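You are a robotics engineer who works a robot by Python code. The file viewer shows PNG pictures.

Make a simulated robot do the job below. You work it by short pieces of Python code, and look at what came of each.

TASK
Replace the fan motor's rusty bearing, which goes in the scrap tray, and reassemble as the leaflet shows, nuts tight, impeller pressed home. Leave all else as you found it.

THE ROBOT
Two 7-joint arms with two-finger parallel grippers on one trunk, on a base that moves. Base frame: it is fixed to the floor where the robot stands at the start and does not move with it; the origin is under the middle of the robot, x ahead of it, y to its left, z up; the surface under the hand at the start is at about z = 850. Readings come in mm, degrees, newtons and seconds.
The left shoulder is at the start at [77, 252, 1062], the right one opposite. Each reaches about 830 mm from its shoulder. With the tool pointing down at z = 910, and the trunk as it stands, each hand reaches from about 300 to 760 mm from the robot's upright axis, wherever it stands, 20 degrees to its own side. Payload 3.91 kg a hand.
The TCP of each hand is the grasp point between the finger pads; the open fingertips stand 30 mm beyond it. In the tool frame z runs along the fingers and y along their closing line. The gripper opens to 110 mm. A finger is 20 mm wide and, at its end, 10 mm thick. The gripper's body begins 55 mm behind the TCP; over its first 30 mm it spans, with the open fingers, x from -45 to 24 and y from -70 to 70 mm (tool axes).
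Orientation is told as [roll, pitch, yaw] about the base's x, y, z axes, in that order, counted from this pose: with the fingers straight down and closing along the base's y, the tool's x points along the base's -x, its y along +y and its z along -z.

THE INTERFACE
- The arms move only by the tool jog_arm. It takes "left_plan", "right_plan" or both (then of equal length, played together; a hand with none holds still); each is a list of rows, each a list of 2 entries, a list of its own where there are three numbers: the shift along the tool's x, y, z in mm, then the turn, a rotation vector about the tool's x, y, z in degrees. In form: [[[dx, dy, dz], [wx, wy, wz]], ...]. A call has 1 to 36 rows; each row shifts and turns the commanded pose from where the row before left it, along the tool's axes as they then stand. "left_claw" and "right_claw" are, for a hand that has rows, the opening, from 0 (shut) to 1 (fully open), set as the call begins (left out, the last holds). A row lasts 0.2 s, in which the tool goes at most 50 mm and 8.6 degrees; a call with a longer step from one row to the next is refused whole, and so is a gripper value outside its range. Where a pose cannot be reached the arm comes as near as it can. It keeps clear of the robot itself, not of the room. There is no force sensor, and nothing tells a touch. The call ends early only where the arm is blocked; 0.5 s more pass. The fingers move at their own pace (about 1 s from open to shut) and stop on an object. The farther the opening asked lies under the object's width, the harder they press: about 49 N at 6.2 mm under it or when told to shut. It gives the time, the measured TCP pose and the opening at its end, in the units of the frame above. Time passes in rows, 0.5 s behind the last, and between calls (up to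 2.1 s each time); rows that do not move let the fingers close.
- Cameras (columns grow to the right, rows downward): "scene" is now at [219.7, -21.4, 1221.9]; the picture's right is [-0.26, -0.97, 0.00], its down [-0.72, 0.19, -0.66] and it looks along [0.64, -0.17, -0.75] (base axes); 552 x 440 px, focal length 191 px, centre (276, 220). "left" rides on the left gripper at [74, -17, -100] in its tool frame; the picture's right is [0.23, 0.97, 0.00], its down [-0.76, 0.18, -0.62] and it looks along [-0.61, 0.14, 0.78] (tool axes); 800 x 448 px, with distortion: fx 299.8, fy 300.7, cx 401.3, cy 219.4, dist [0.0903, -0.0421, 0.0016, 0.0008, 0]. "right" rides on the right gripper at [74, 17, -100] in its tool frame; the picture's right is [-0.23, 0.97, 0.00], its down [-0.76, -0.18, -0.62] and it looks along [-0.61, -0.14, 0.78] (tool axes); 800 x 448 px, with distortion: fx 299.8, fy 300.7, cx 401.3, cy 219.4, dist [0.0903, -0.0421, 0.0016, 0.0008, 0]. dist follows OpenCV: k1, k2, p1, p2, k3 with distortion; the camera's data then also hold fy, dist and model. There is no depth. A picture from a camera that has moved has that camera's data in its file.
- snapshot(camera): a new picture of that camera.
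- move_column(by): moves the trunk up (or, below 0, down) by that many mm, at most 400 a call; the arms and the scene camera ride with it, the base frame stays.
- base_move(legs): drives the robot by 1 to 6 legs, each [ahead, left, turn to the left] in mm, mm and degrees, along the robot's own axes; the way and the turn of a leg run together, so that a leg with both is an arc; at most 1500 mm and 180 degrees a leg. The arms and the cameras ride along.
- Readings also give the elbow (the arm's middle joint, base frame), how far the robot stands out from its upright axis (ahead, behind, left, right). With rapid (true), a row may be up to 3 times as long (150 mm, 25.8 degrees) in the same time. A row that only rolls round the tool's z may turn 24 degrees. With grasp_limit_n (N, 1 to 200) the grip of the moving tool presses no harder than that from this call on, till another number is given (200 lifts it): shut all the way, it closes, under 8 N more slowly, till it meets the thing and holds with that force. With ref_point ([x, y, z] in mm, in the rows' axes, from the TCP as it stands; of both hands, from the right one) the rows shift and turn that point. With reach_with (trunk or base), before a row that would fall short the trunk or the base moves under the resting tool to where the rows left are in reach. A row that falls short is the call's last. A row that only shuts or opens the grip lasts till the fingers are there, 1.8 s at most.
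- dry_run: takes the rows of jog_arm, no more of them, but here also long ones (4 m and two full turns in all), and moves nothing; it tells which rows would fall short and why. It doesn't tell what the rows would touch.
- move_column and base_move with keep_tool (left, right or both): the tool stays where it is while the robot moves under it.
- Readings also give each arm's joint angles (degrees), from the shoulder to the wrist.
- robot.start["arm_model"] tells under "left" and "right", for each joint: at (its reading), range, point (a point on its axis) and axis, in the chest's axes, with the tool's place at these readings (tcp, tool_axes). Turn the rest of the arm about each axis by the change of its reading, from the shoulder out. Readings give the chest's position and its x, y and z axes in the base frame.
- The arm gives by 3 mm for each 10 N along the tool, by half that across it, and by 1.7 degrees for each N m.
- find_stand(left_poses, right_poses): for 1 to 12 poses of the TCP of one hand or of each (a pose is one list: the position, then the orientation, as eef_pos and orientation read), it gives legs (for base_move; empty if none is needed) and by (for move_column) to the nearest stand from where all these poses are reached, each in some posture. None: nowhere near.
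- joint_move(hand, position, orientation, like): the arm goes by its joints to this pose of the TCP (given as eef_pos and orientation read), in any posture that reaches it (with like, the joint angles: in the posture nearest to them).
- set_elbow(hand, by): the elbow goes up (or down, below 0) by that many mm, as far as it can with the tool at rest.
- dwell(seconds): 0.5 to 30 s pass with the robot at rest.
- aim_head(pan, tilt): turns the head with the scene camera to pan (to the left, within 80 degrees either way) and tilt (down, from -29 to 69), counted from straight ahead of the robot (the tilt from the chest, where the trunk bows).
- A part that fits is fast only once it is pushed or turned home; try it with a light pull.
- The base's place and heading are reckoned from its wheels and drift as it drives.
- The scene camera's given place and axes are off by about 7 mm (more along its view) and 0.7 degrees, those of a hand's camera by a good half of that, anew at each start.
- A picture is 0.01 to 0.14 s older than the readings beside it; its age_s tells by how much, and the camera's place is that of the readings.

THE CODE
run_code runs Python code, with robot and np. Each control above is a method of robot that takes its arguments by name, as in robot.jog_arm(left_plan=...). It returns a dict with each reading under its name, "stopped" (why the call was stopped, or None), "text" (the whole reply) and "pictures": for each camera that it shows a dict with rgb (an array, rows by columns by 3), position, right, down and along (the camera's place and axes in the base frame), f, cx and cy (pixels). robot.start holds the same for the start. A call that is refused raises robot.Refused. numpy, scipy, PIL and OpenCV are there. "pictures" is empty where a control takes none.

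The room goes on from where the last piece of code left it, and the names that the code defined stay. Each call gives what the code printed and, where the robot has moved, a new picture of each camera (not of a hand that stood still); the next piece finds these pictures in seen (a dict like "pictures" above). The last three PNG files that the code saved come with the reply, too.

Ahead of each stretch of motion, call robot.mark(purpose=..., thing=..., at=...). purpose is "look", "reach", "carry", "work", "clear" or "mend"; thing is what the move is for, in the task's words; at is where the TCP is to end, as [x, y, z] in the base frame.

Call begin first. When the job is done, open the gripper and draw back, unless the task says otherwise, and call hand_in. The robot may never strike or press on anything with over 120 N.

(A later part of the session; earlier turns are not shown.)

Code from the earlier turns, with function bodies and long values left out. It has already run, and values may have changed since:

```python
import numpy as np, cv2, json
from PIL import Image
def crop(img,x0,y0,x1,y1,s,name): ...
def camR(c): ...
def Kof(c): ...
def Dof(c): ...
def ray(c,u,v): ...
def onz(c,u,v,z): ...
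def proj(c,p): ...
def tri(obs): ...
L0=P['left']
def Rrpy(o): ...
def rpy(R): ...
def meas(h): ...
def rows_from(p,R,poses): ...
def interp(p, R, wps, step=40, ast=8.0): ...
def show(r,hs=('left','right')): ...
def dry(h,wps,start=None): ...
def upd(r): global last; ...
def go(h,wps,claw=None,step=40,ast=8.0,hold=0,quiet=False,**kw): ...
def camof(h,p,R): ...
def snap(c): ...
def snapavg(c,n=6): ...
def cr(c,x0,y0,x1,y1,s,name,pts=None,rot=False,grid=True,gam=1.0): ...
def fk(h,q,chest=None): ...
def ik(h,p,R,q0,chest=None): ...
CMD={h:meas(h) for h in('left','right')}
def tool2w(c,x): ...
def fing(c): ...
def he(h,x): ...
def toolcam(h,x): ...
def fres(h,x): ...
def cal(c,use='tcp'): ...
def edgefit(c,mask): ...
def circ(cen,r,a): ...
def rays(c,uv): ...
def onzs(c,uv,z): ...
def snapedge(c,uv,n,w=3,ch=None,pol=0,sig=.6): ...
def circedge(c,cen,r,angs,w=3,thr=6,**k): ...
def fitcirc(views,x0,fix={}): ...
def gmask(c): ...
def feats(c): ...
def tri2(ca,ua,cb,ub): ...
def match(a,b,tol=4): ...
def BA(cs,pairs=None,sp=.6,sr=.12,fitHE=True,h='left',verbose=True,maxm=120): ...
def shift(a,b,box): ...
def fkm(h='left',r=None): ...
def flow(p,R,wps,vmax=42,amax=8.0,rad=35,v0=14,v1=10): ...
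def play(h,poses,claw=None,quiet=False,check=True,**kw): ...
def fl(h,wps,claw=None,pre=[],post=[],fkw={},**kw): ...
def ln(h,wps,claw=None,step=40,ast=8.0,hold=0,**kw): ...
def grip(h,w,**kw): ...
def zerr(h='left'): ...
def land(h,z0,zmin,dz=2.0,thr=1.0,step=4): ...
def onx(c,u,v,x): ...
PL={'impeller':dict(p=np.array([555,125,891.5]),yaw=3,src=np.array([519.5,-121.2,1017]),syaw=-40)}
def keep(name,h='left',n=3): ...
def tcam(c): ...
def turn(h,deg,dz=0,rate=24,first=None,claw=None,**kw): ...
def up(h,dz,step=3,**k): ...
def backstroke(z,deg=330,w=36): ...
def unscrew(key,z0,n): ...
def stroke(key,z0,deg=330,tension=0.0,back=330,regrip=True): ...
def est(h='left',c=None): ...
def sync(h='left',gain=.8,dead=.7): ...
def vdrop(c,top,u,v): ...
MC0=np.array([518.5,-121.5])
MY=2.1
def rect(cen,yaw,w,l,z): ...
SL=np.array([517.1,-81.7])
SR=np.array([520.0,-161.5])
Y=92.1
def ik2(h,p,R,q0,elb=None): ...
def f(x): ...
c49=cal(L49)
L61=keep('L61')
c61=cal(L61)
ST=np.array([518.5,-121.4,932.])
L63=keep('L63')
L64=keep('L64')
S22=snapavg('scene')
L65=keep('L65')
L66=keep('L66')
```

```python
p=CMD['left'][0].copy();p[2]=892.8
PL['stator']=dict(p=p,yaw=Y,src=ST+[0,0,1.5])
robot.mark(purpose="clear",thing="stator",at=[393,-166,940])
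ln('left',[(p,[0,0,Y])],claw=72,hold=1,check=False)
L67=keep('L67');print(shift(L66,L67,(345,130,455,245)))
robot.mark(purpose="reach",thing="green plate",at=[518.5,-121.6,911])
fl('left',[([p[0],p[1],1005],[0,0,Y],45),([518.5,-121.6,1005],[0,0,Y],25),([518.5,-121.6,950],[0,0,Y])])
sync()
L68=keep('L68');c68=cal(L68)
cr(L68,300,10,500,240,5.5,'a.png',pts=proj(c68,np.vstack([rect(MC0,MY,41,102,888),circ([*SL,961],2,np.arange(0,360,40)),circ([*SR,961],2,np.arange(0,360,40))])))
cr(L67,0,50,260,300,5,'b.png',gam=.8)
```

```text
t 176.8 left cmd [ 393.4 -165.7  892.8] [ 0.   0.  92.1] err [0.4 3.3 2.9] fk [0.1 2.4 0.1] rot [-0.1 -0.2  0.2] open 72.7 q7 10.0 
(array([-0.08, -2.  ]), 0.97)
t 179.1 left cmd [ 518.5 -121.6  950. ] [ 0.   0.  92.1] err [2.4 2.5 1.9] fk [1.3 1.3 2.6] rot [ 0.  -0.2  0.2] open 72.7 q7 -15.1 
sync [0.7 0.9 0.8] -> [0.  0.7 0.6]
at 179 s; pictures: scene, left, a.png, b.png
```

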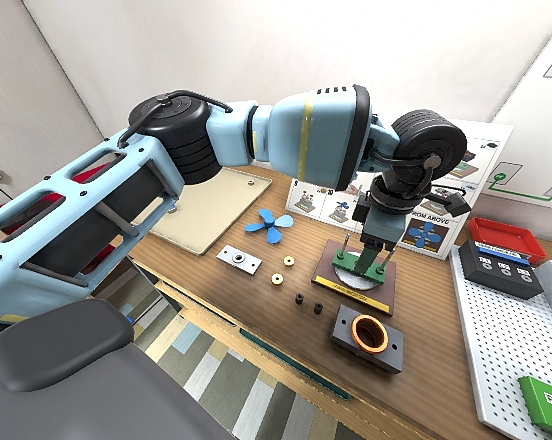

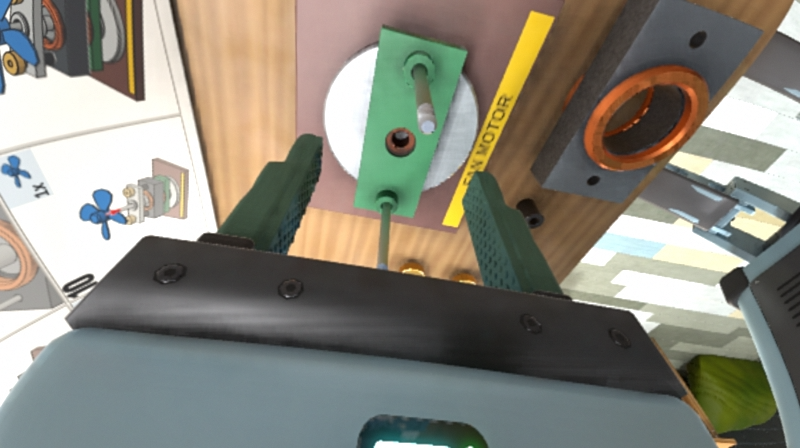

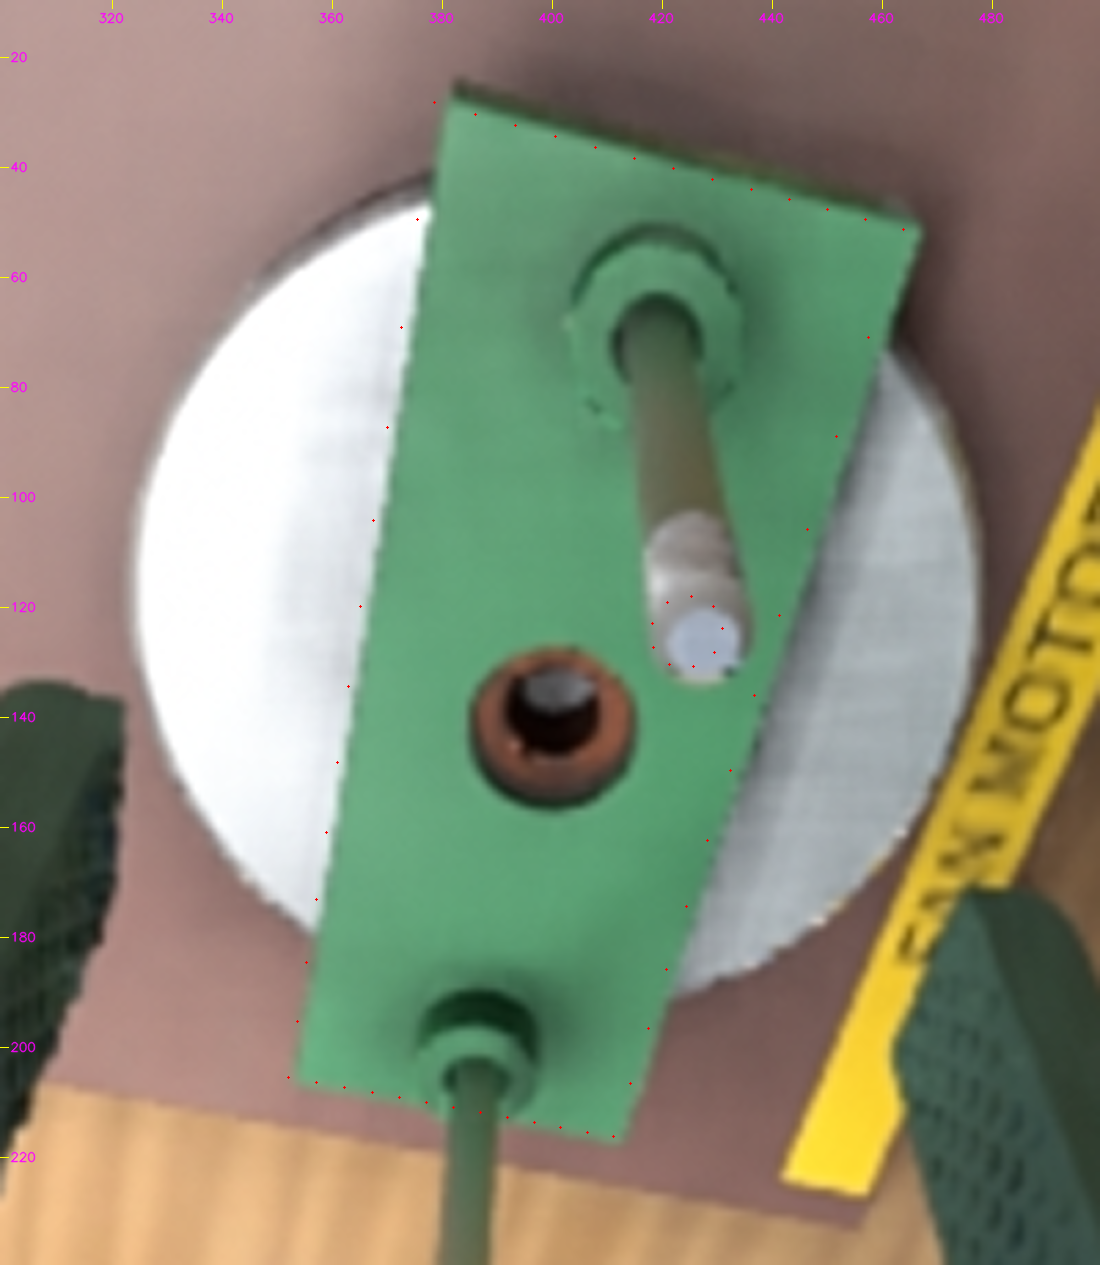

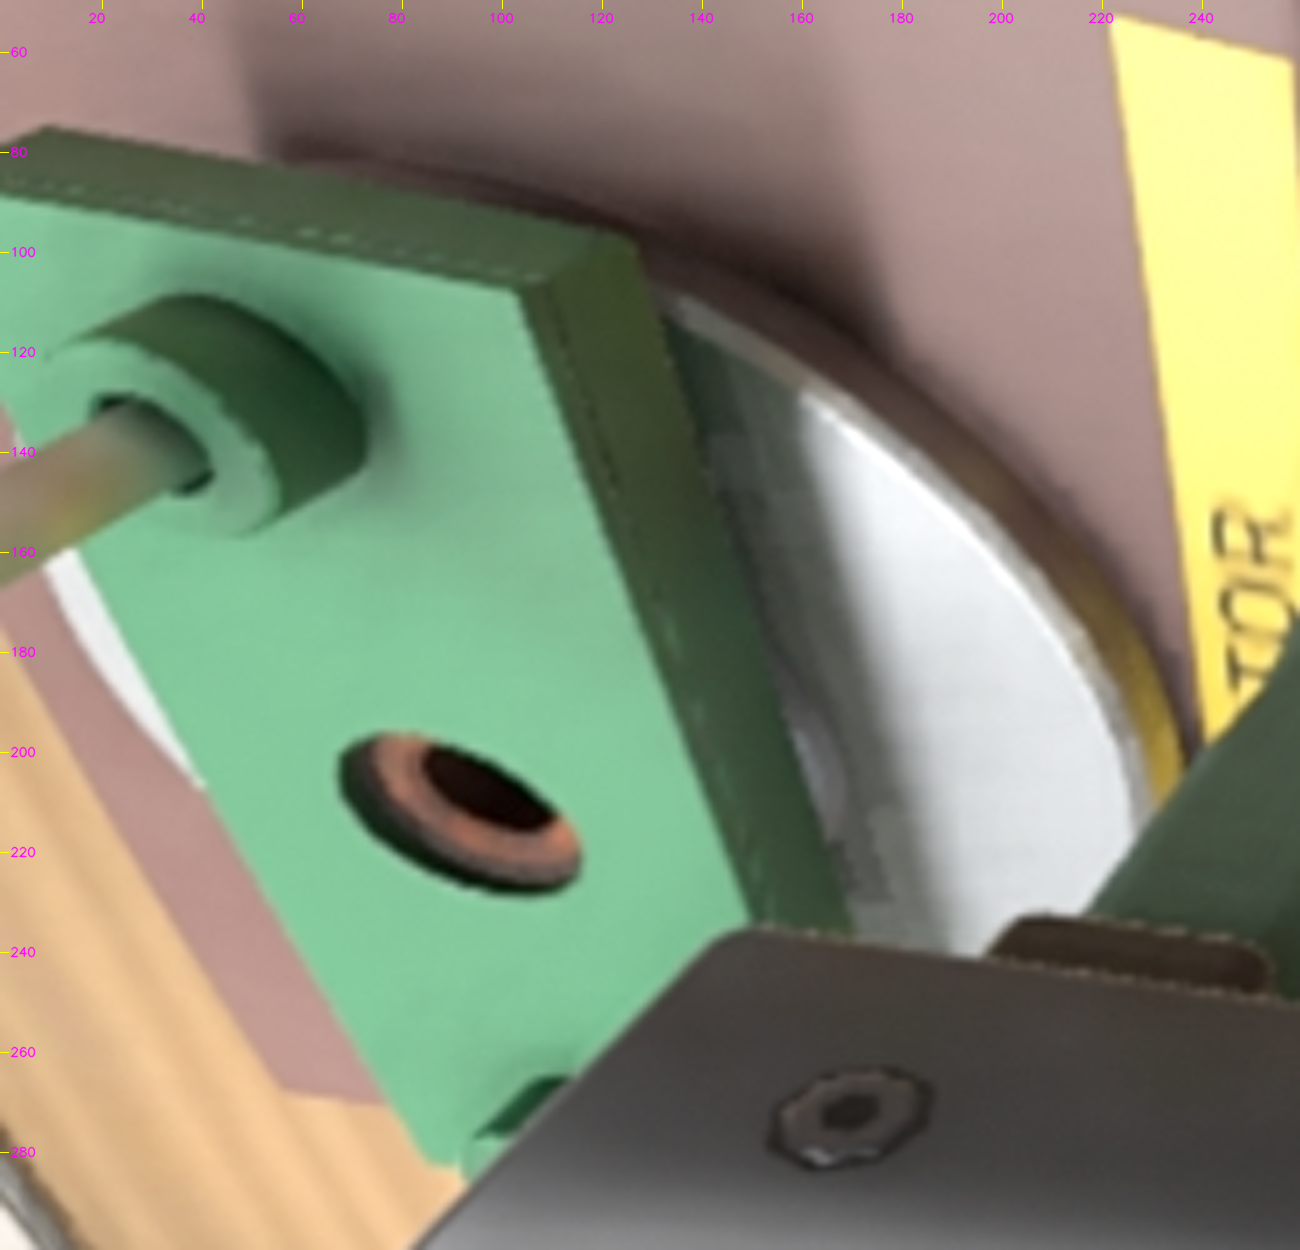

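```python
c67=cal(L67);c68=cal(L68)
d=np.r_[SR,961]-onz(c68,427.5,126.3,961);print('hand offset',d)
c68b=dict(c68);c68b['position']=c68['position']+d
g,e=tri([(c68b,467,51),(c67,103,108)]);print('green FR top',g,e,'bottom',vdrop(c67,g,126.5,97.5))
print('hole',tri([(c68b,400.2,142),(c67,92,212)]))
print('boss top',tri([(c68b,419,72),(c67,29.5,138.5)]))
for z in(866,868,870,872):
    ed=circedge(c68b,[518.5,-121.6,z],45,list(range(-50,50,10))+list(range(135,235,10)),w=6,thr=4)
    print(fitcirc([(c68b,ed)],[518,-121,z,45],{2:z}))
```

```text
hand offset [ 1.17 -0.32  0.  ]
green FR top [ 499.61 -174.78  886.16] [array([-0.1, -2.7]), array([1.8, 3.3])] bottom [ 500.14 -175.53  874.19]
hole (array([ 518.92, -122.52,  885.79]), [array([-0.5, -2.3]), array([1.4, 2.9])])
boss top (array([ 520.13, -162.25,  895.03]), [array([-0.3, -2.6]), array([1.8, 3.2])])
(array([ 517.71, -119.99,  866.  ,   47.74]), np.float64(0.11))
(array([ 517.84, -120.43,  868.  ,   47.39]), np.float64(0.2))
(array([ 518.  , -121.34,  870.  ,   46.9 ]), np.float64(0.18))
(array([ 518.21, -122.19,  872.  ,   46.35]), np.float64(0.14))
at 179 s; pictures: none, as the robot has not moved
```

```python
GP=np.array([517.6,-121.3,911.])
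ln('left',[(GP+[0,0,9],[0,0,Y],15),(GP,[0,0,Y],5)],claw=54)
L69=keep('L69');grip('left',0);L70=keep('L70')
robot.mark(purpose="carry",thing="green plate",at=[517.6,-121.3,1005])
up('left',16,step=4);L71=keep('L71');S24=snapavg('scene')
Image.fromarray(np.hstack([cr(q,310,20,510,260,3.5,None,gam=.8) for q in(L70,L71)])).save('a.png')
cr(S24,310,205,420,320,9,'b.png',gam=.8)
```

```text
t 180.3 left cmd [ 517.6 -121.3  911. ] [ 0.   0.  92.1] err [1.6 1.7 0.8] fk [-0.   1.2  1.1] rot [ 0.  -0.2  0.2] open 53.6 q7 -13.8 
t 181.3 left cmd [ 517.6 -121.3  911. ] [ 0.   0.  92.1] err [2.  1.7 1.1] fk [0.1 0.7 1.5] rot [-0.2 -0.   0.4] open 41.6 q7 -13.9 
t 182.6 left cmd [ 517.6 -121.3  927. ] [ 0.   0.  92.1] err [ 1.8  1.8 -0.2] fk [ 0.2  1.2 -0.1] rot [-0.3  0.1  0.4] open 41.6 q7 -14.1
at 183 s; pictures: scene, left, a.png, b.png
```

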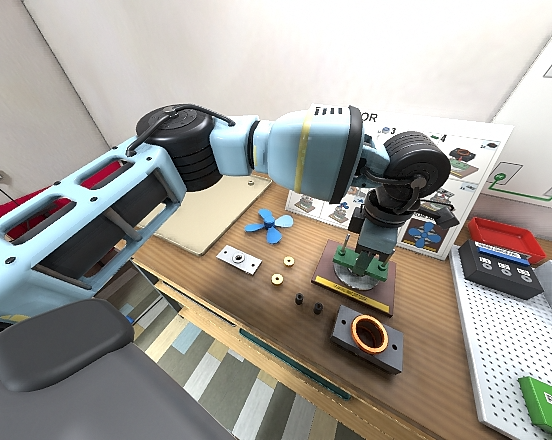

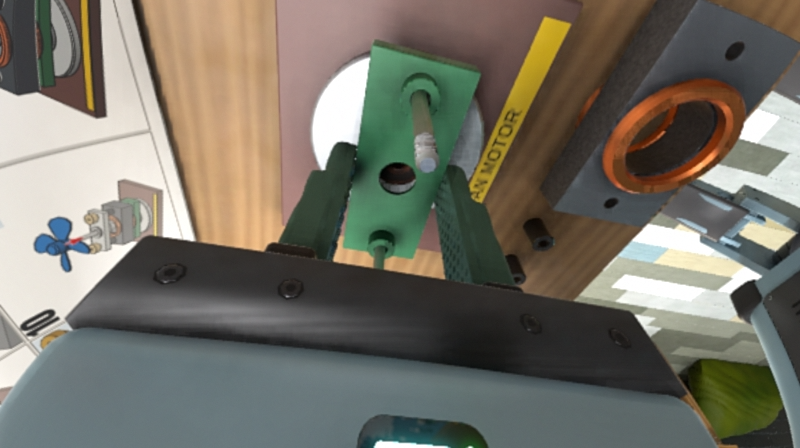

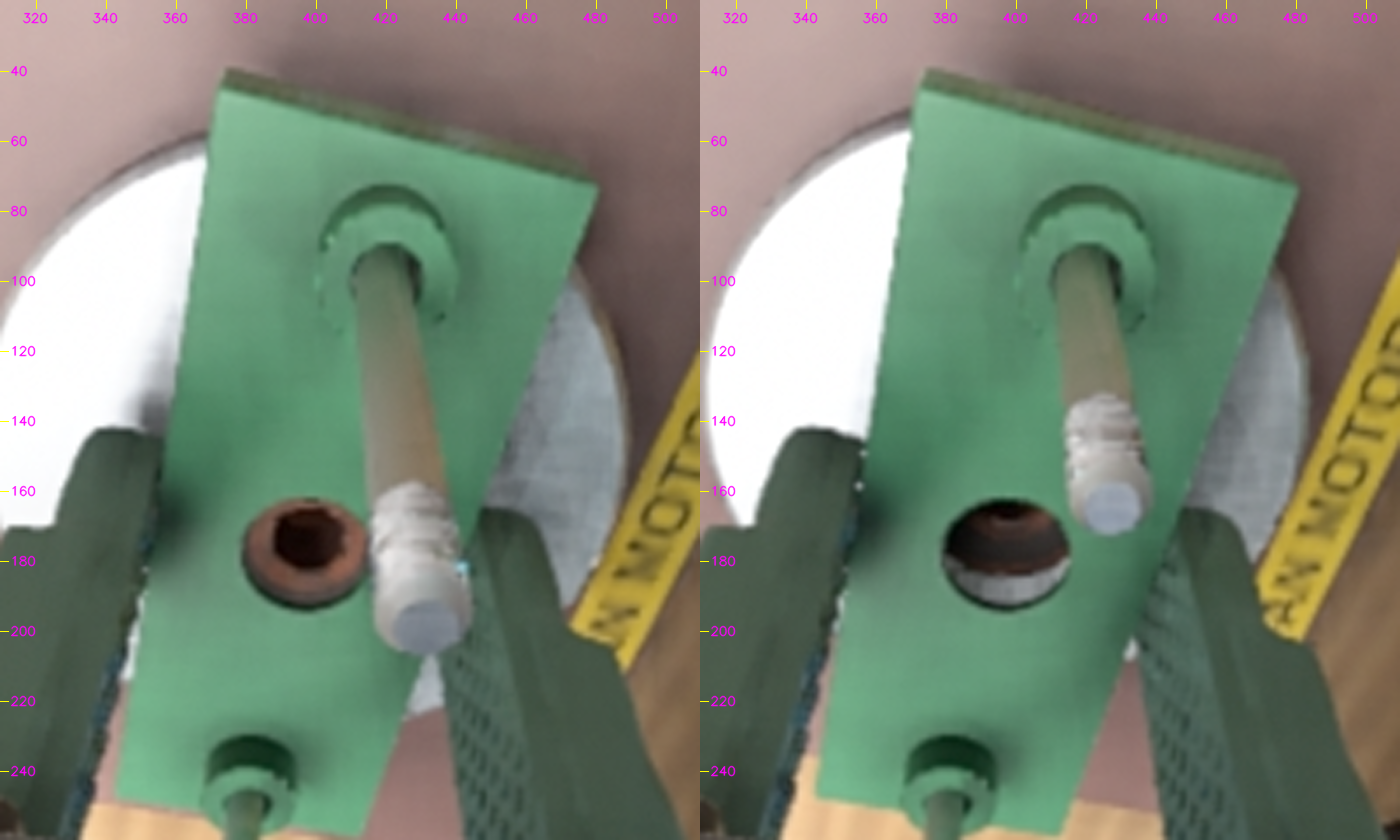

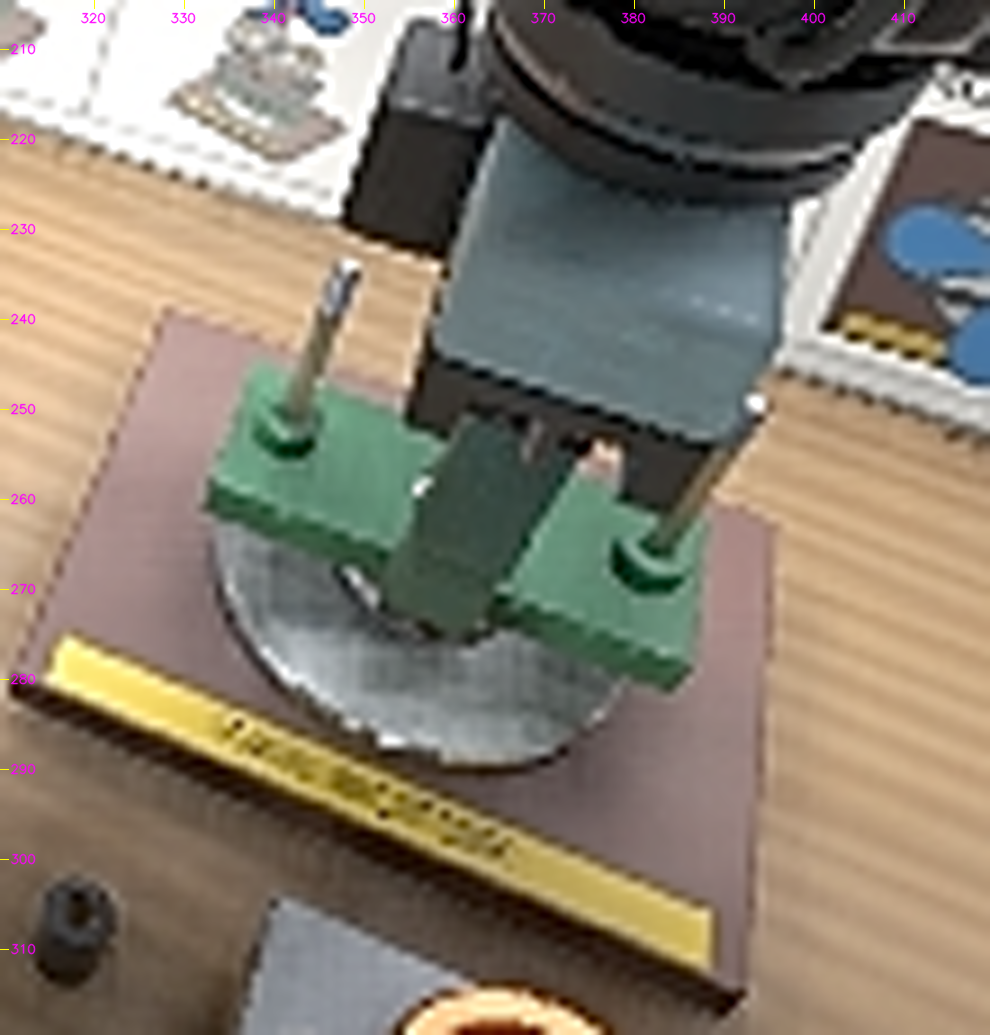

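```python
up('left',74,step=10);L72=keep('L72')
robot.mark(purpose="carry",thing="green plate",at=[565,10,883])
fl('left',[([517.6,-121.3,1015],[0,0,Y],10),([565,10,1012],[0,0,25],45),([565,10,935],[0,0,2.1],15),([565,10,890],[0,0,2.1])])
sync()
zl=land('left',883,877,dz=2)
L73=keep('L73');print(shift(L71,L73,(360,150,410,240)))
S25=snapavg('scene',6);cr(S25,310,215,420,320,9,'b.png',gam=.8)
cr(L72,310,20,510,260,4,'a.png',gam=.8)
```

```text
t 184.8 left cmd [ 517.6 -121.3 1001. ] [ 0.   0.  92.1] err [ 0.5  2.1 -0.8] fk [-0.4  2.4  1.3] rot [-0.2  0.2  0.2] open 41.6 q7 -15.9 
t 188.3 left cmd [565.  10. 890.] [0.  0.  2.1] err [0.  2.6 0.9] fk [-0.1  1.8  0.7] rot [ 0.1 -0.2  0.2] open 41.6 q7 -118.5 
sync [-1.3  1.1 -0.5] -> [-1.1  0.9  0. ]
t 189.0 left cmd [563.9  10.9 883. ] [0.  0.  2.1] err [1.3 1.2 1.6] fk [ 1.4 -0.2  2.1] rot [ 0.  -0.1  0.2] open 41.6 q7 -118.5 
landed 884.1487457312712
(array([-0.34,  0.12]), 0.75)
at 189 s; pictures: scene, left, b.png, a.png
```

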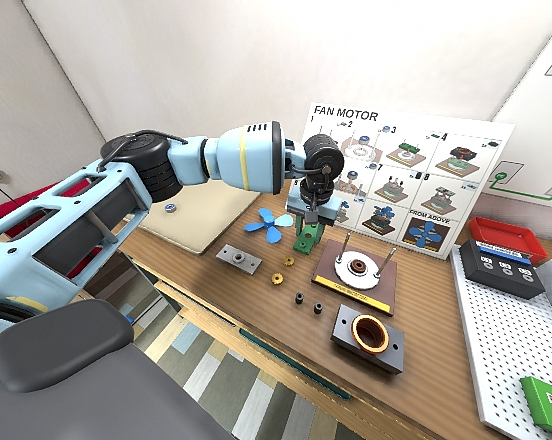

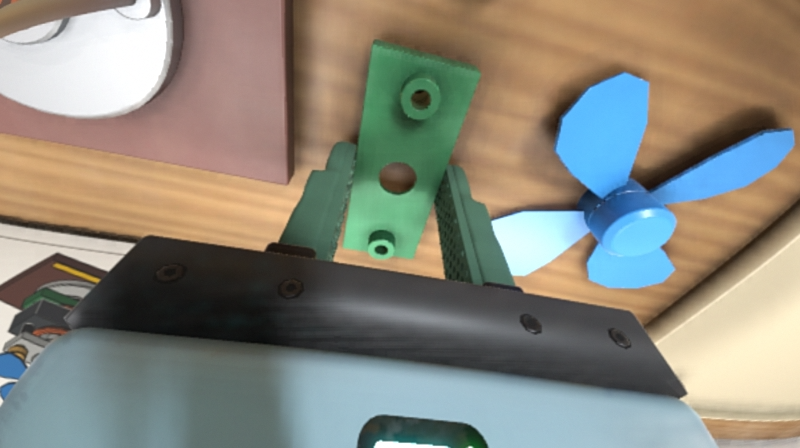

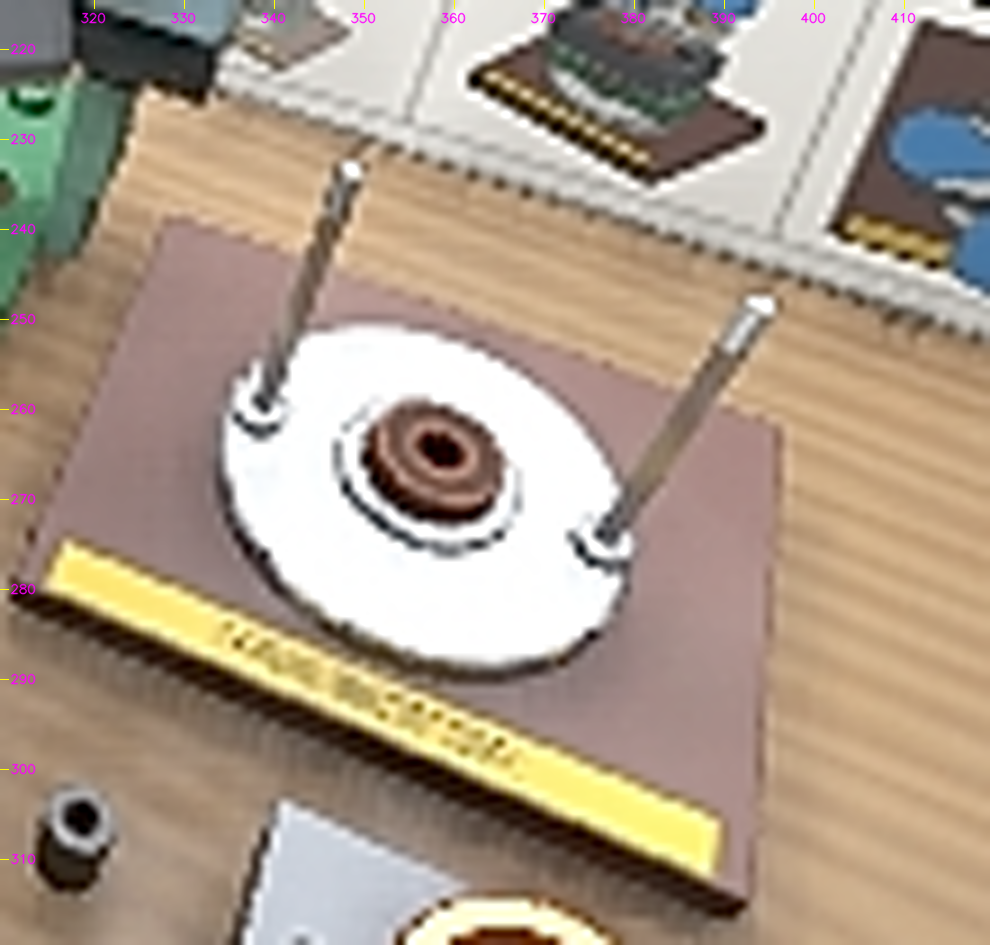

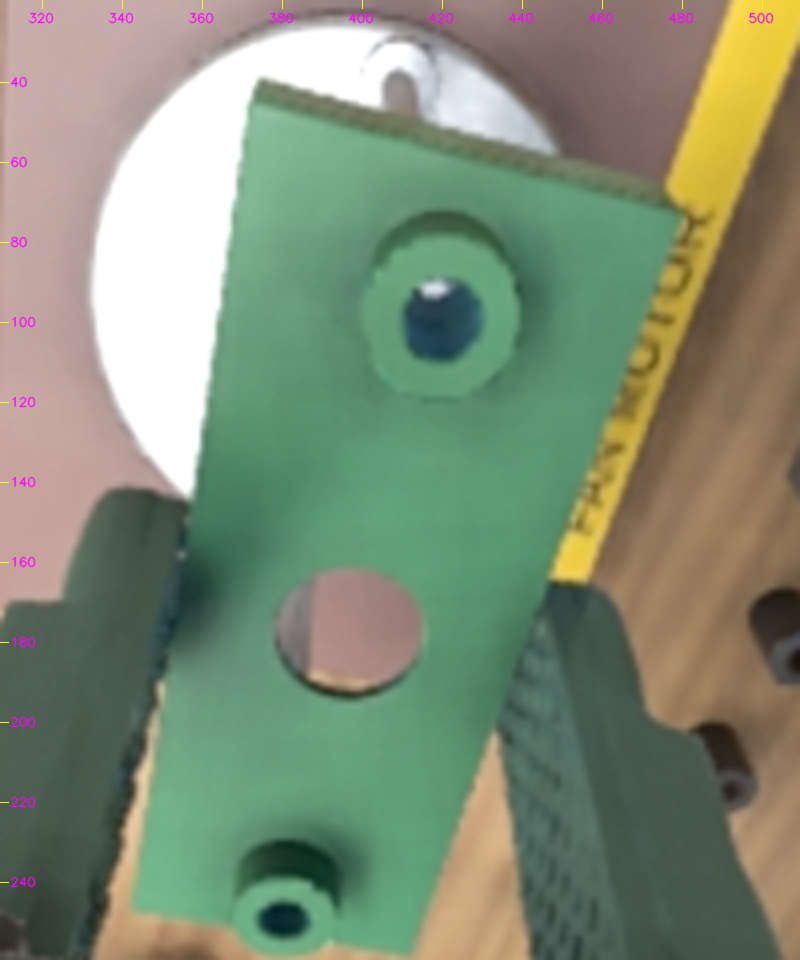

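```python
p=CMD['left'][0].copy();p[2]=883.5
PL['green']=dict(p=p,yaw=2.1,src=GP.copy())
robot.mark(purpose="clear",thing="green plate",at=[564,11,940])
ln('left',[(p,[0,0,2.1])],claw=54,hold=1,check=False)
L74=keep('L74');print(shift(L73,L74,(365,60,440,240)))
robot.mark(purpose="reach",thing="rusty bearing",at=[518.5,-121.6,908])
fl('left',[([p[0],p[1],935],[0,0,2.1],15),([p[0]-10,p[1]-10,1005],[0,0,30],40),([518.3,-121.6,1005],[0,0,Y],22),([518.3,-121.6,945],[0,0,Y])],claw=None)
sync()
L75=keep('L75');c75=cal(L75)
cr(L75,330,30,480,230,6.5,'a.png',gam=1.3,pts=proj(c75,np.vstack([circ([*MC0,885],14.3,np.arange(0,360,10)),circ([*SR,961],2,np.arange(0,360,40))])))
for o in(-20,-30,-40,-50):
    print(o,end=' ');dry('right',[([650,-420,1080],[0,o/2,0]),([825,-430,980],[0,o,0]),([820,-430,890],[0,o,0])])
```

```text
t 189.8 left cmd [563.9  10.9 883.5] [0.  0.  2.1] err [1.4 1.  0.8] fk [1.5 0.1 0.7] rot [ 0.  -0.1  0.2] open 54.2 q7 -118.6 
(array([ 0.56, -0.12]), 0.95)
t 193.6 left cmd [ 518.3 -121.6  945. ] [ 0.   0.  92.1] err [1.6 1.9 0.4] fk [ 0.8  1.  -0.2] rot [-0.1 -0.1  0. ] open 54.2 q7 -14.8 
sync [-0.4 -0.1 -0.8] -> [ 0.   0.  -0.6]
-20 right hand would fall short: row 2, 3 (row 2: joint 7 at its end (1 is at the shoulder); short by 83.0 mm and 4.0 degrees; no clear posture reaches the last pose from here; it does with the base 100.0 mm ahead and 0.0 to the left; with reach_with the robot looks for a place from which the rows are in reach)
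-30 right hand would fall short: row 2, 3 (row 2: joint 7 at its end (1 is at the shoulder); short by 33.0 mm and 2.0 degrees; the last pose is in reach with the trunk moved by -50.0 mm; with reach_with the robot looks for a place from which the rows are in reach)
-40 every row is in reach
-50 every row is in reach
at 194 s; pictures: scene, left, a.png
```

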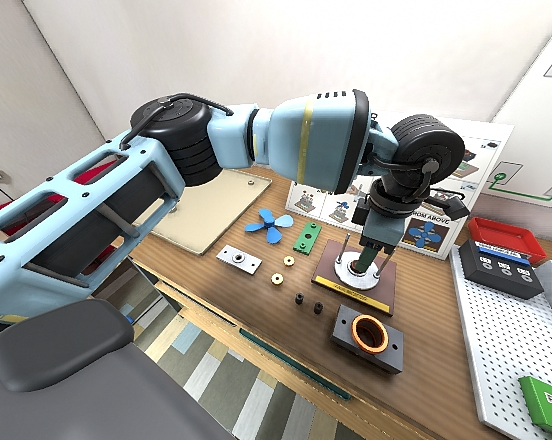

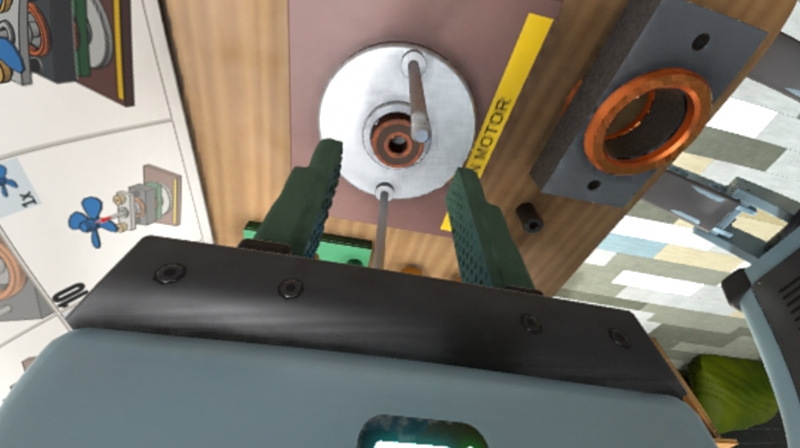

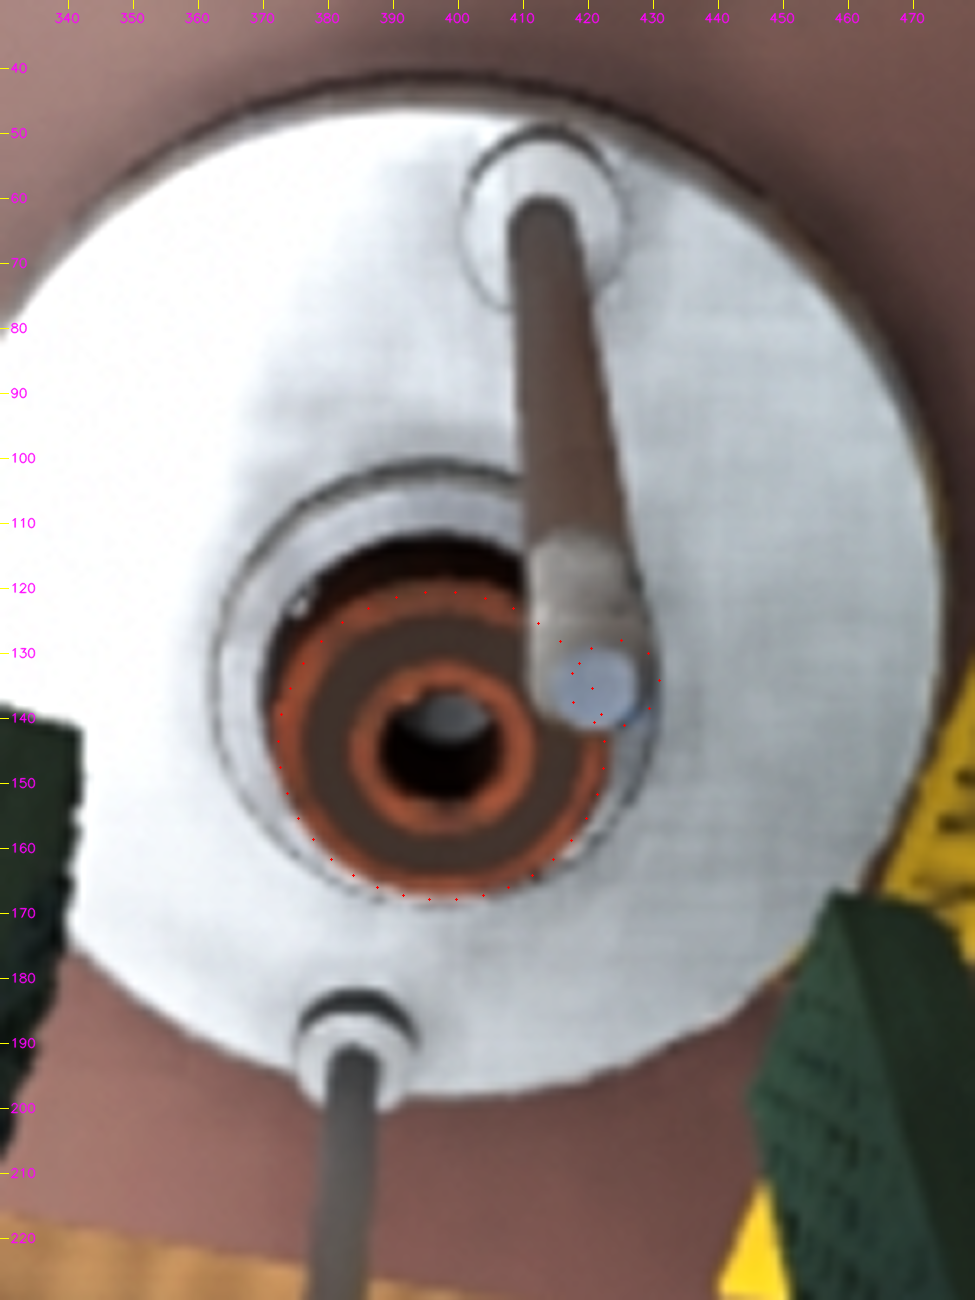

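```python
BG=np.array([518.7,-121.6,908.])
ln('left',[(BG+[0,0,8],[0,0,Y],15),(BG,[0,0,Y],4)],claw=42)
L76=keep('L76');grip('left',0);L77=keep('L77')
robot.mark(purpose="carry",thing="rusty bearing",at=[518.7,-121.6,940])
up('left',14,step=3.5);L78=keep('L78')
Image.fromarray(np.hstack([cr(q,335,100,465,230,3.6,None,gam=1.) for q in(L76,L77,L78)])).save('a.png')
```

```text
t 195.0 left cmd [ 518.7 -121.6  908. ] [ 0.   0.  92.1] err [-0.2  1.3  1.6] fk [1.4 0.6 1. ] rot [-0.1 -0.  -0. ] open 42.5 q7 -14.2 
t 195.6 left cmd [ 518.7 -121.6  908. ] [ 0.   0.  92.1] err [-0.1  1.1  1.8] fk [1.  0.5 1. ] rot [-0.1 -0.  -0. ] open 28.5 q7 -14.2 
t 196.8 left cmd [ 518.7 -121.6  922. ] [ 0.   0.  92.1] err [1.9 0.8 0.4] fk [2.4 1.  1.2] rot [-0.1 -0.  -0. ] open 28.5 q7 -14.7
at 197 s; pictures: scene, left, a.png
```

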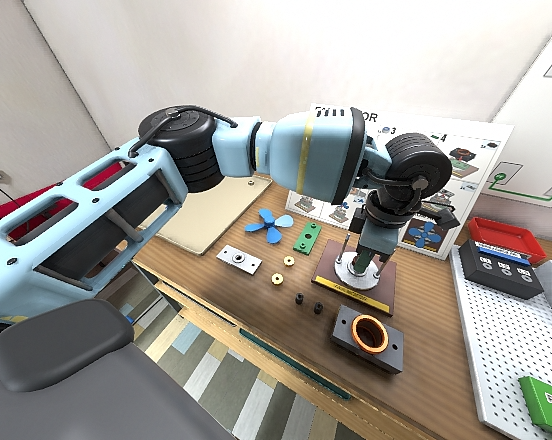

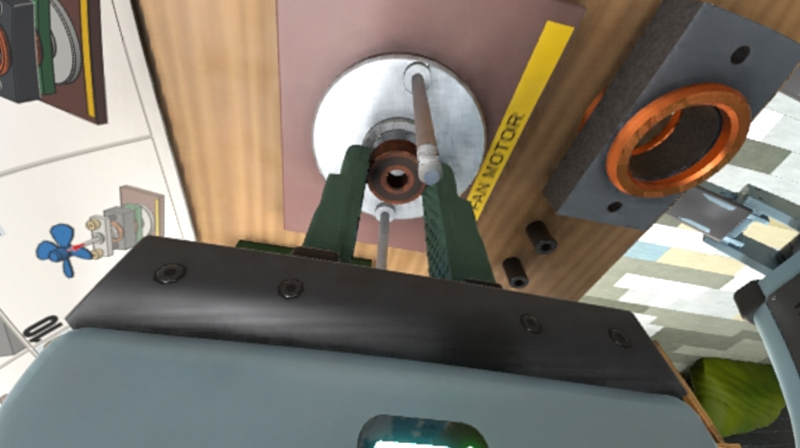

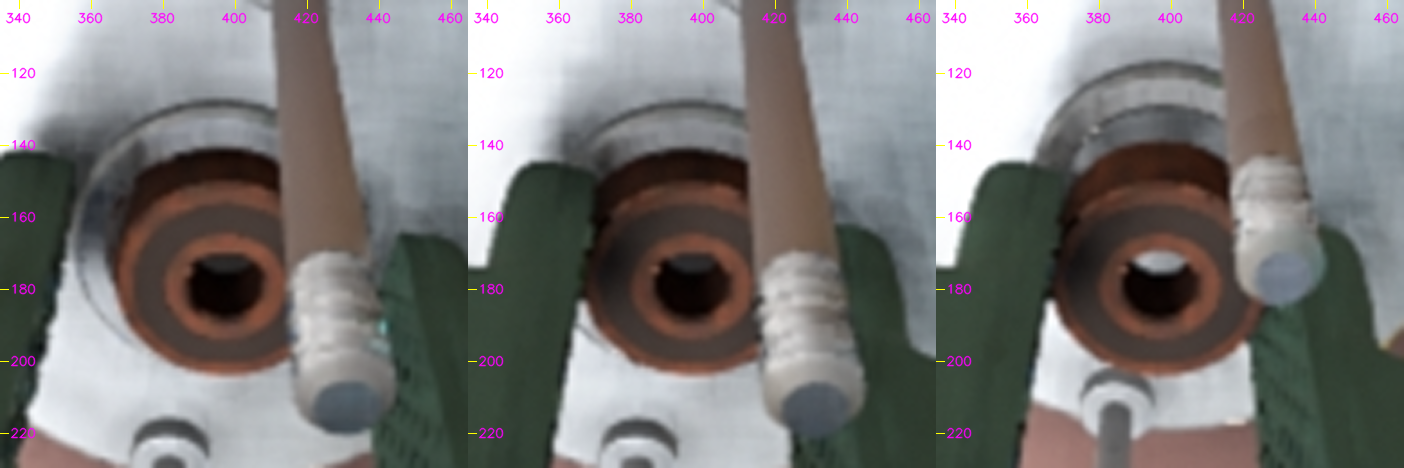

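```python
robot.mark(purpose="carry",thing="rusty bearing",at=[520,-262,886])
fl('left',[([518.7,-121.6,1025],[0,0,Y],18),([520,-262,1020],[0,0,Y],40),([520,-262,892],[0,0,Y])])
sync()
zl=land('left',885,879,dz=2)
L79=keep('L79')
p=CMD['left'][0].copy();p[2]=zl-.3
PL['rusty']=dict(p=p,yaw=Y,src=BG.copy())
robot.mark(purpose="clear",thing="rusty bearing",at=[520,-262,940])
ln('left',[(p,[0,0,Y])],claw=46,hold=1,check=False)
L80=keep('L80')
print('new bearing',onz(cal(L0),717.5,181,866),onz(S25,170.5,207.7,866))
cr(L0,680,150,750,205,10,'a.png')
dry('left',[([520,-262,1010],[0,0,Y]),([470,100,1010],[0,0,Y]),([455,425,960],[0,0,Y]),([455,425,888],[0,0,Y])])
```

```text
Traceback (most recent call last):
  File "code77", line 3, in <module>
    fl('left',[([518.7,-121.6,1025],[0,0,Y],18),([520,-262,1020],[0,0,Y],40),([520,-262,892],[0,0,Y])])
    ~~^^^^^^^^^^^^^^^^^^^^^^^^^^^^^^^^^^^^^^^^^^^^^^^^^^^^^^^^^^^^^^^^^^^^^^^^^^^^^^^^^^^^^^^^^^^^^^^^^
  File "code26", line 52, in fl
    return play(h,a,claw,**kw)
  File "code26", line 37, in play
    if 'every row is in reach' not in t: raise RuntimeError('dry run: '+t)
                                         ^^^^^^^^^^^^^^^^^^^^^^^^^^^^^^^^^
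RuntimeError: dry run: left hand would fall short: row 7 (row 7: the arm would meet the robot's body; short by 33.0 mm and 0.0 degrees; another posture of the arm reaches the last pose; with reach_with the robot looks for a place from which the rows are in reach)
at 197 s; pictures: scene
```

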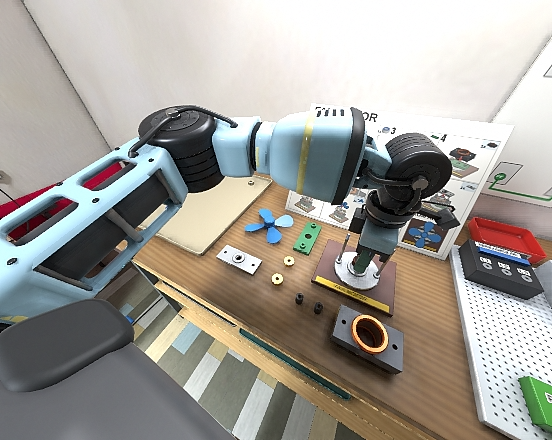

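```python
def tryfl(h,wps,**k):
    a=flow(*CMD[h],wps,**k);t=robot.dry_run(**{h+'_plan':rows_from(*CMD[h],a)})['text'];return len(a),t[:150]
for tgt in[(500,-240),(480,-245),(440,-250),(420,-255)]:
    print(tgt,tryfl('left',[([518.7,-121.6,1012],[0,0,Y],10),([tgt[0],-195,1008],[0,0,Y],25),([*tgt,950],[0,0,Y],20),([*tgt,885],[0,0,Y])]))
```

```text
(500, -240) (9, 'every row is in reach')
(480, -245) (10, 'every row is in reach')
(440, -250) (10, 'every row is in reach')
(420, -255) (11, 'every row is in reach')
at 197 s; pictures: scene
```

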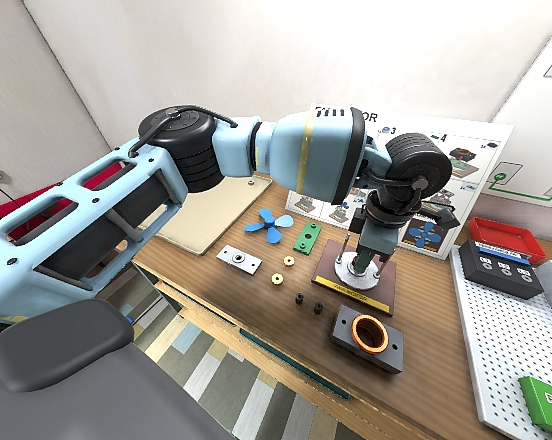

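```python
robot.mark(purpose="carry",thing="rusty bearing",at=[440,-255,886])
fl('left',[([518.7,-121.6,1014],[0,0,Y],10),([450,-205,1008],[0,0,Y],30),([440,-255,945],[0,0,Y],22),([440,-255,892],[0,0,Y])])
sync()
zl=land('left',885,879,dz=2)
L79=keep('L79')
p=CMD['left'][0].copy();p[2]=zl-.3
PL['rusty']=dict(p=p,yaw=Y,src=BG.copy())
robot.mark(purpose="clear",thing="rusty bearing",at=[440,-255,940])
ln('left',[(p,[0,0,Y])],claw=46,hold=1,check=False)
L80=keep('L80')
print('new bearing',onz(cal(L0),717.5,181,866),onz(S25,170.5,207.7,866))
cr(L0,680,150,750,205,10,'a.png')
```

```text
t 199.3 left cmd [ 440. -255.  892.] [ 0.   0.  92.1] err [2.8 0.6 1.9] fk [2.3 0.3 1.5] rot [-0.1 -0.1  0. ] open 28.5 q7 -0.2 
sync [ 0.9 -0.9  0.1] -> [ 0.7 -0.7  0. ]
t 200.2 left cmd [ 440.7 -255.7  885. ] [ 0.   0.  92.1] err [2.4 0.8 1.9] fk [1.5 1.1 2.1] rot [0. 0. 0.] open 28.5 q7 -0.3 
t 200.6 left cmd [ 440.7 -255.7  883. ] [ 0.   0.  92.1] err [2.4 0.8 3.9] fk [2.  1.5 3.6] rot [-0.1 -0.  -0. ] open 28.5 q7 -0.3 
landed 885.0832133525105
t 201.1 left cmd [ 440.7 -255.7  884.8] [ 0.   0.  92.1] err [1.8 1.3 0. ] fk [ 1.1  1.  -0.1] rot [0. 0. 0.] open 45.8 q7 -0.2 
new bearing [464.23 420.21 866.  ] [452.09 424.94 866.  ]
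at 201 s; pictures: scene, left, a.png
```

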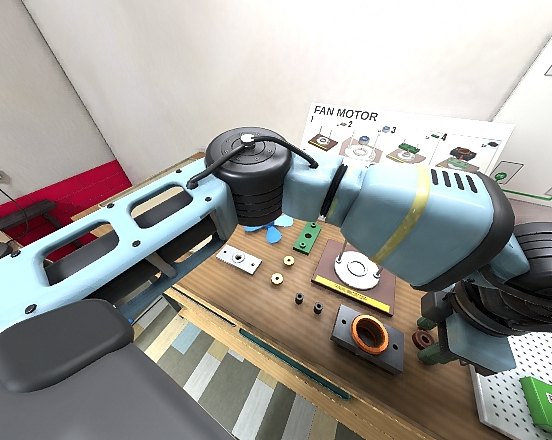

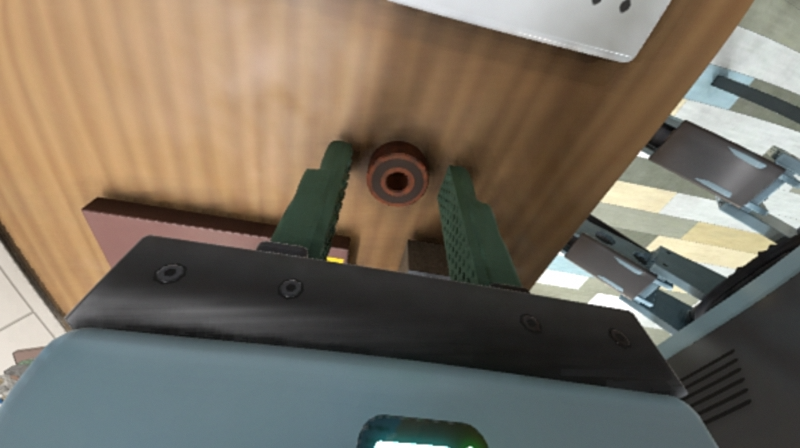

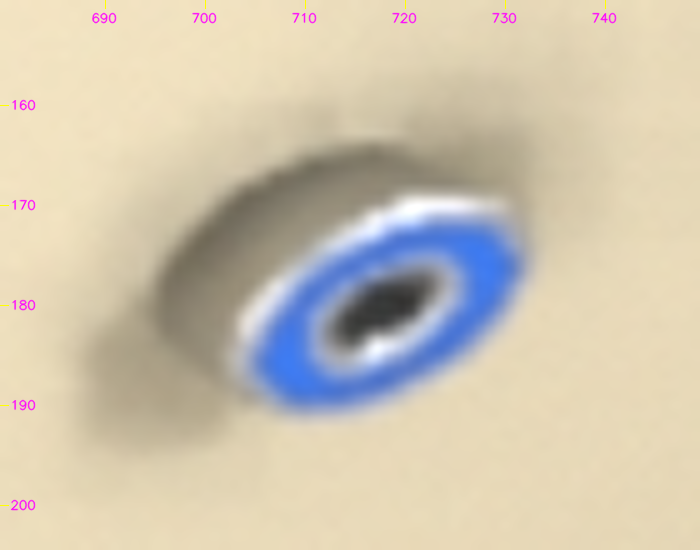

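```python
robot.mark(purpose="reach",thing="new bearing",at=[463,421,888])
W=[([440.7,-255.7,945],[0,0,Y],18),([430,-170,1005],[0,0,Y],40),([450,250,1005],[0,0,Y],90),([463,421,975],[0,0,Y],25),([463,421,935],[0,0,Y])]
print(tryfl('left',W,vmax=48))
fl('left',W,fkw=dict(vmax=48))
sync()
L81=keep('L81');c81=cal(L81)
cr(L81,330,80,470,210,8,'a.png',pts=proj(c81,circ([463,421,865],14.3,np.arange(0,360,10))))
```

```text
(19, 'every row is in reach')
t 205.4 left cmd [463. 421. 935.] [ 0.   0.  92.1] err [-0.9  0.9  0. ] fk [-0.4 -0.  -0.7] rot [-0.1 -0.  -0. ] open 45.8 q7 -77.4 
sync [-1.9 -1.2 -1.4] -> [-1.5 -1.  -1.1]
at 205 s; pictures: scene, left, a.png
```

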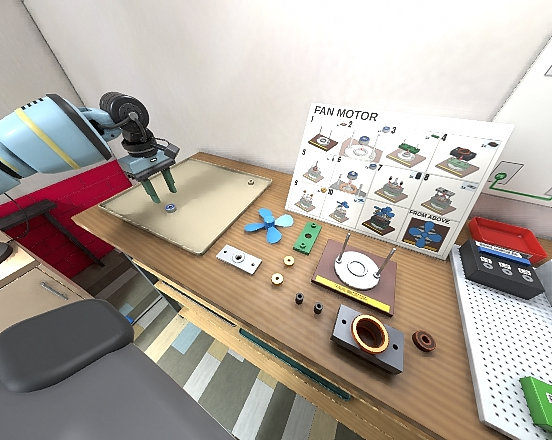

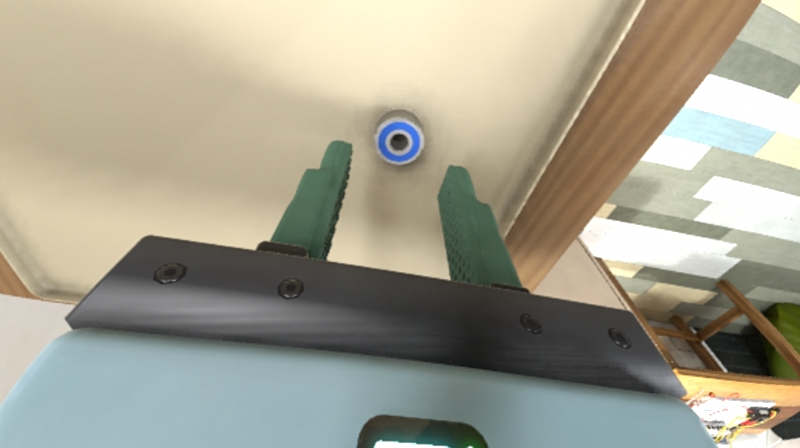

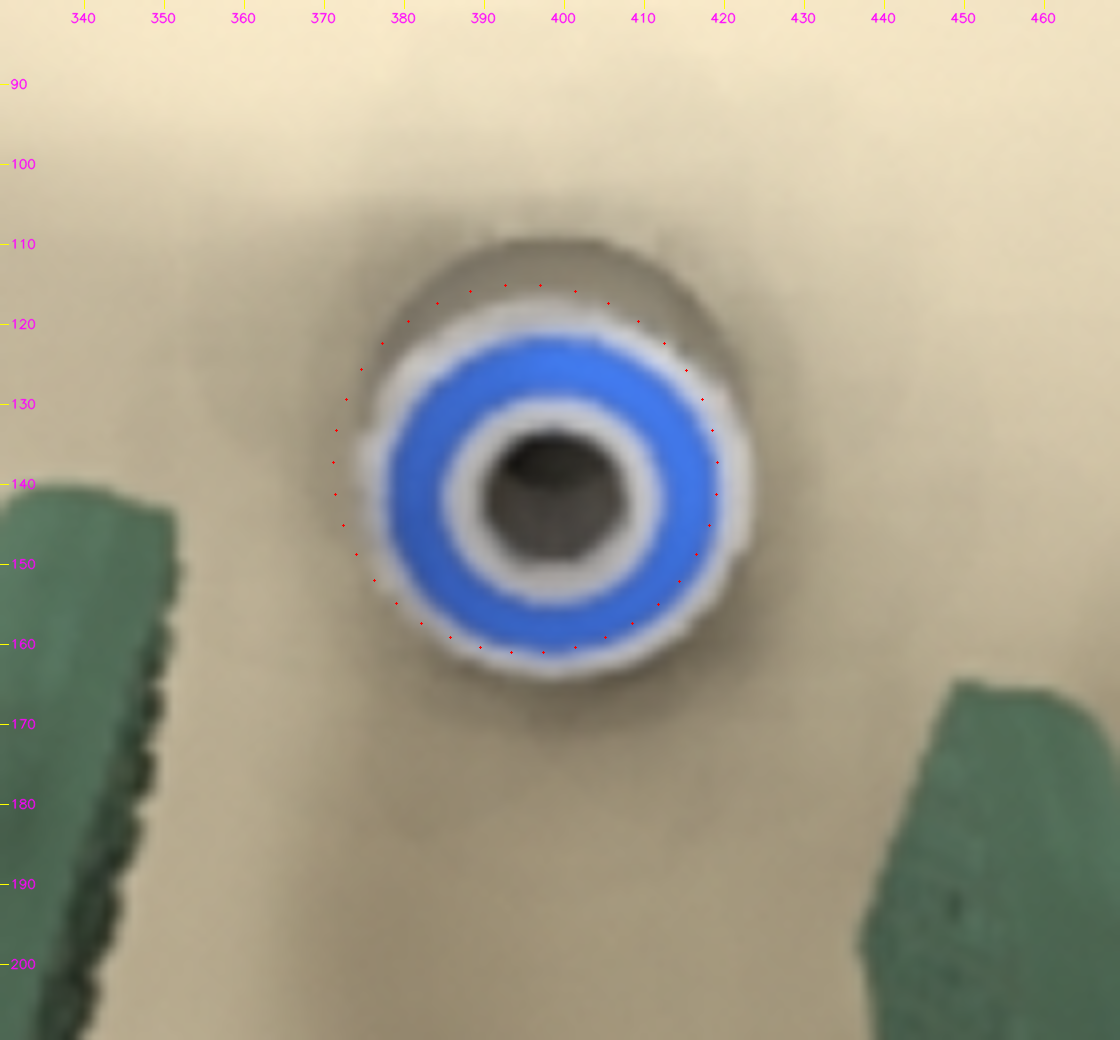

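```python
def bluefit(c,cen,r0=12.2,angs=np.arange(0,360,10),w=3,fix={}):
    e=circedge(c,cen,r0,angs,w=w,ch=[1,0,-.6],pol=1,thr=4);return fitcirc([(c,e)],[*cen,r0],fix),e
(u,_),e=bluefit(c49,[518.3,-121.4,944.2],angs=np.r_[-200:20:10],fix={2:944.2});print('upper',u)
rb=u[3]
cen=onz(c81,398.7,142,865)
for z in(862,865,868): print(bluefit(c81,cen,fix={2:z})[0])
(nb,_),e81=bluefit(c81,cen,fix={3:rb});print('by radius',nb)
NB=np.array([nb[0],nb[1],0]);(q,_),_=bluefit(c81,cen,fix={2:865.5});NB=np.array([q[0],q[1],889.5])
ln('left',[(NB+[0,0,10],[0,0,Y],18),(NB,[0,0,Y],5)],claw=44)
L82=keep('L82');c82=cal(L82)
(q2,_),e82=bluefit(c82,[q[0],q[1],865.5],fix={2:865.5},w=4);print(q2)
print(fitcirc([(c81,e81),(c82,e82)],[*q2]))
Image.fromarray(np.hstack([cr(q_,335,110,465,230,5.5,None,pts=pp) for q_,pp in((L80,None),(L82,e82))])).save('a.png')
```

```text
upper [ 518.18 -120.82  944.2    12.53]
(array([460.17, 423.63, 862.  ,  12.67]), np.float64(0.05))
(array([460.5 , 422.3 , 865.  ,  12.45]), np.float64(0.05))
(array([460.83, 420.96, 868.  ,  12.23]), np.float64(0.05))
by radius [460.39 422.75 863.99  12.53]
t 206.5 left cmd [460.6 422.1 889.5] [ 0.   0.  92.1] err [1.6 1.2 2.2] fk [2.1 1.2 1.7] rot [0. 0. 0.] open 43.5 q7 -77.6 
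[459.92 421.79 865.5   12.37]
(array([460.14, 422.35, 864.67,  12.46]), np.float64(0.23))
at 207 s; pictures: scene, left, a.png
```

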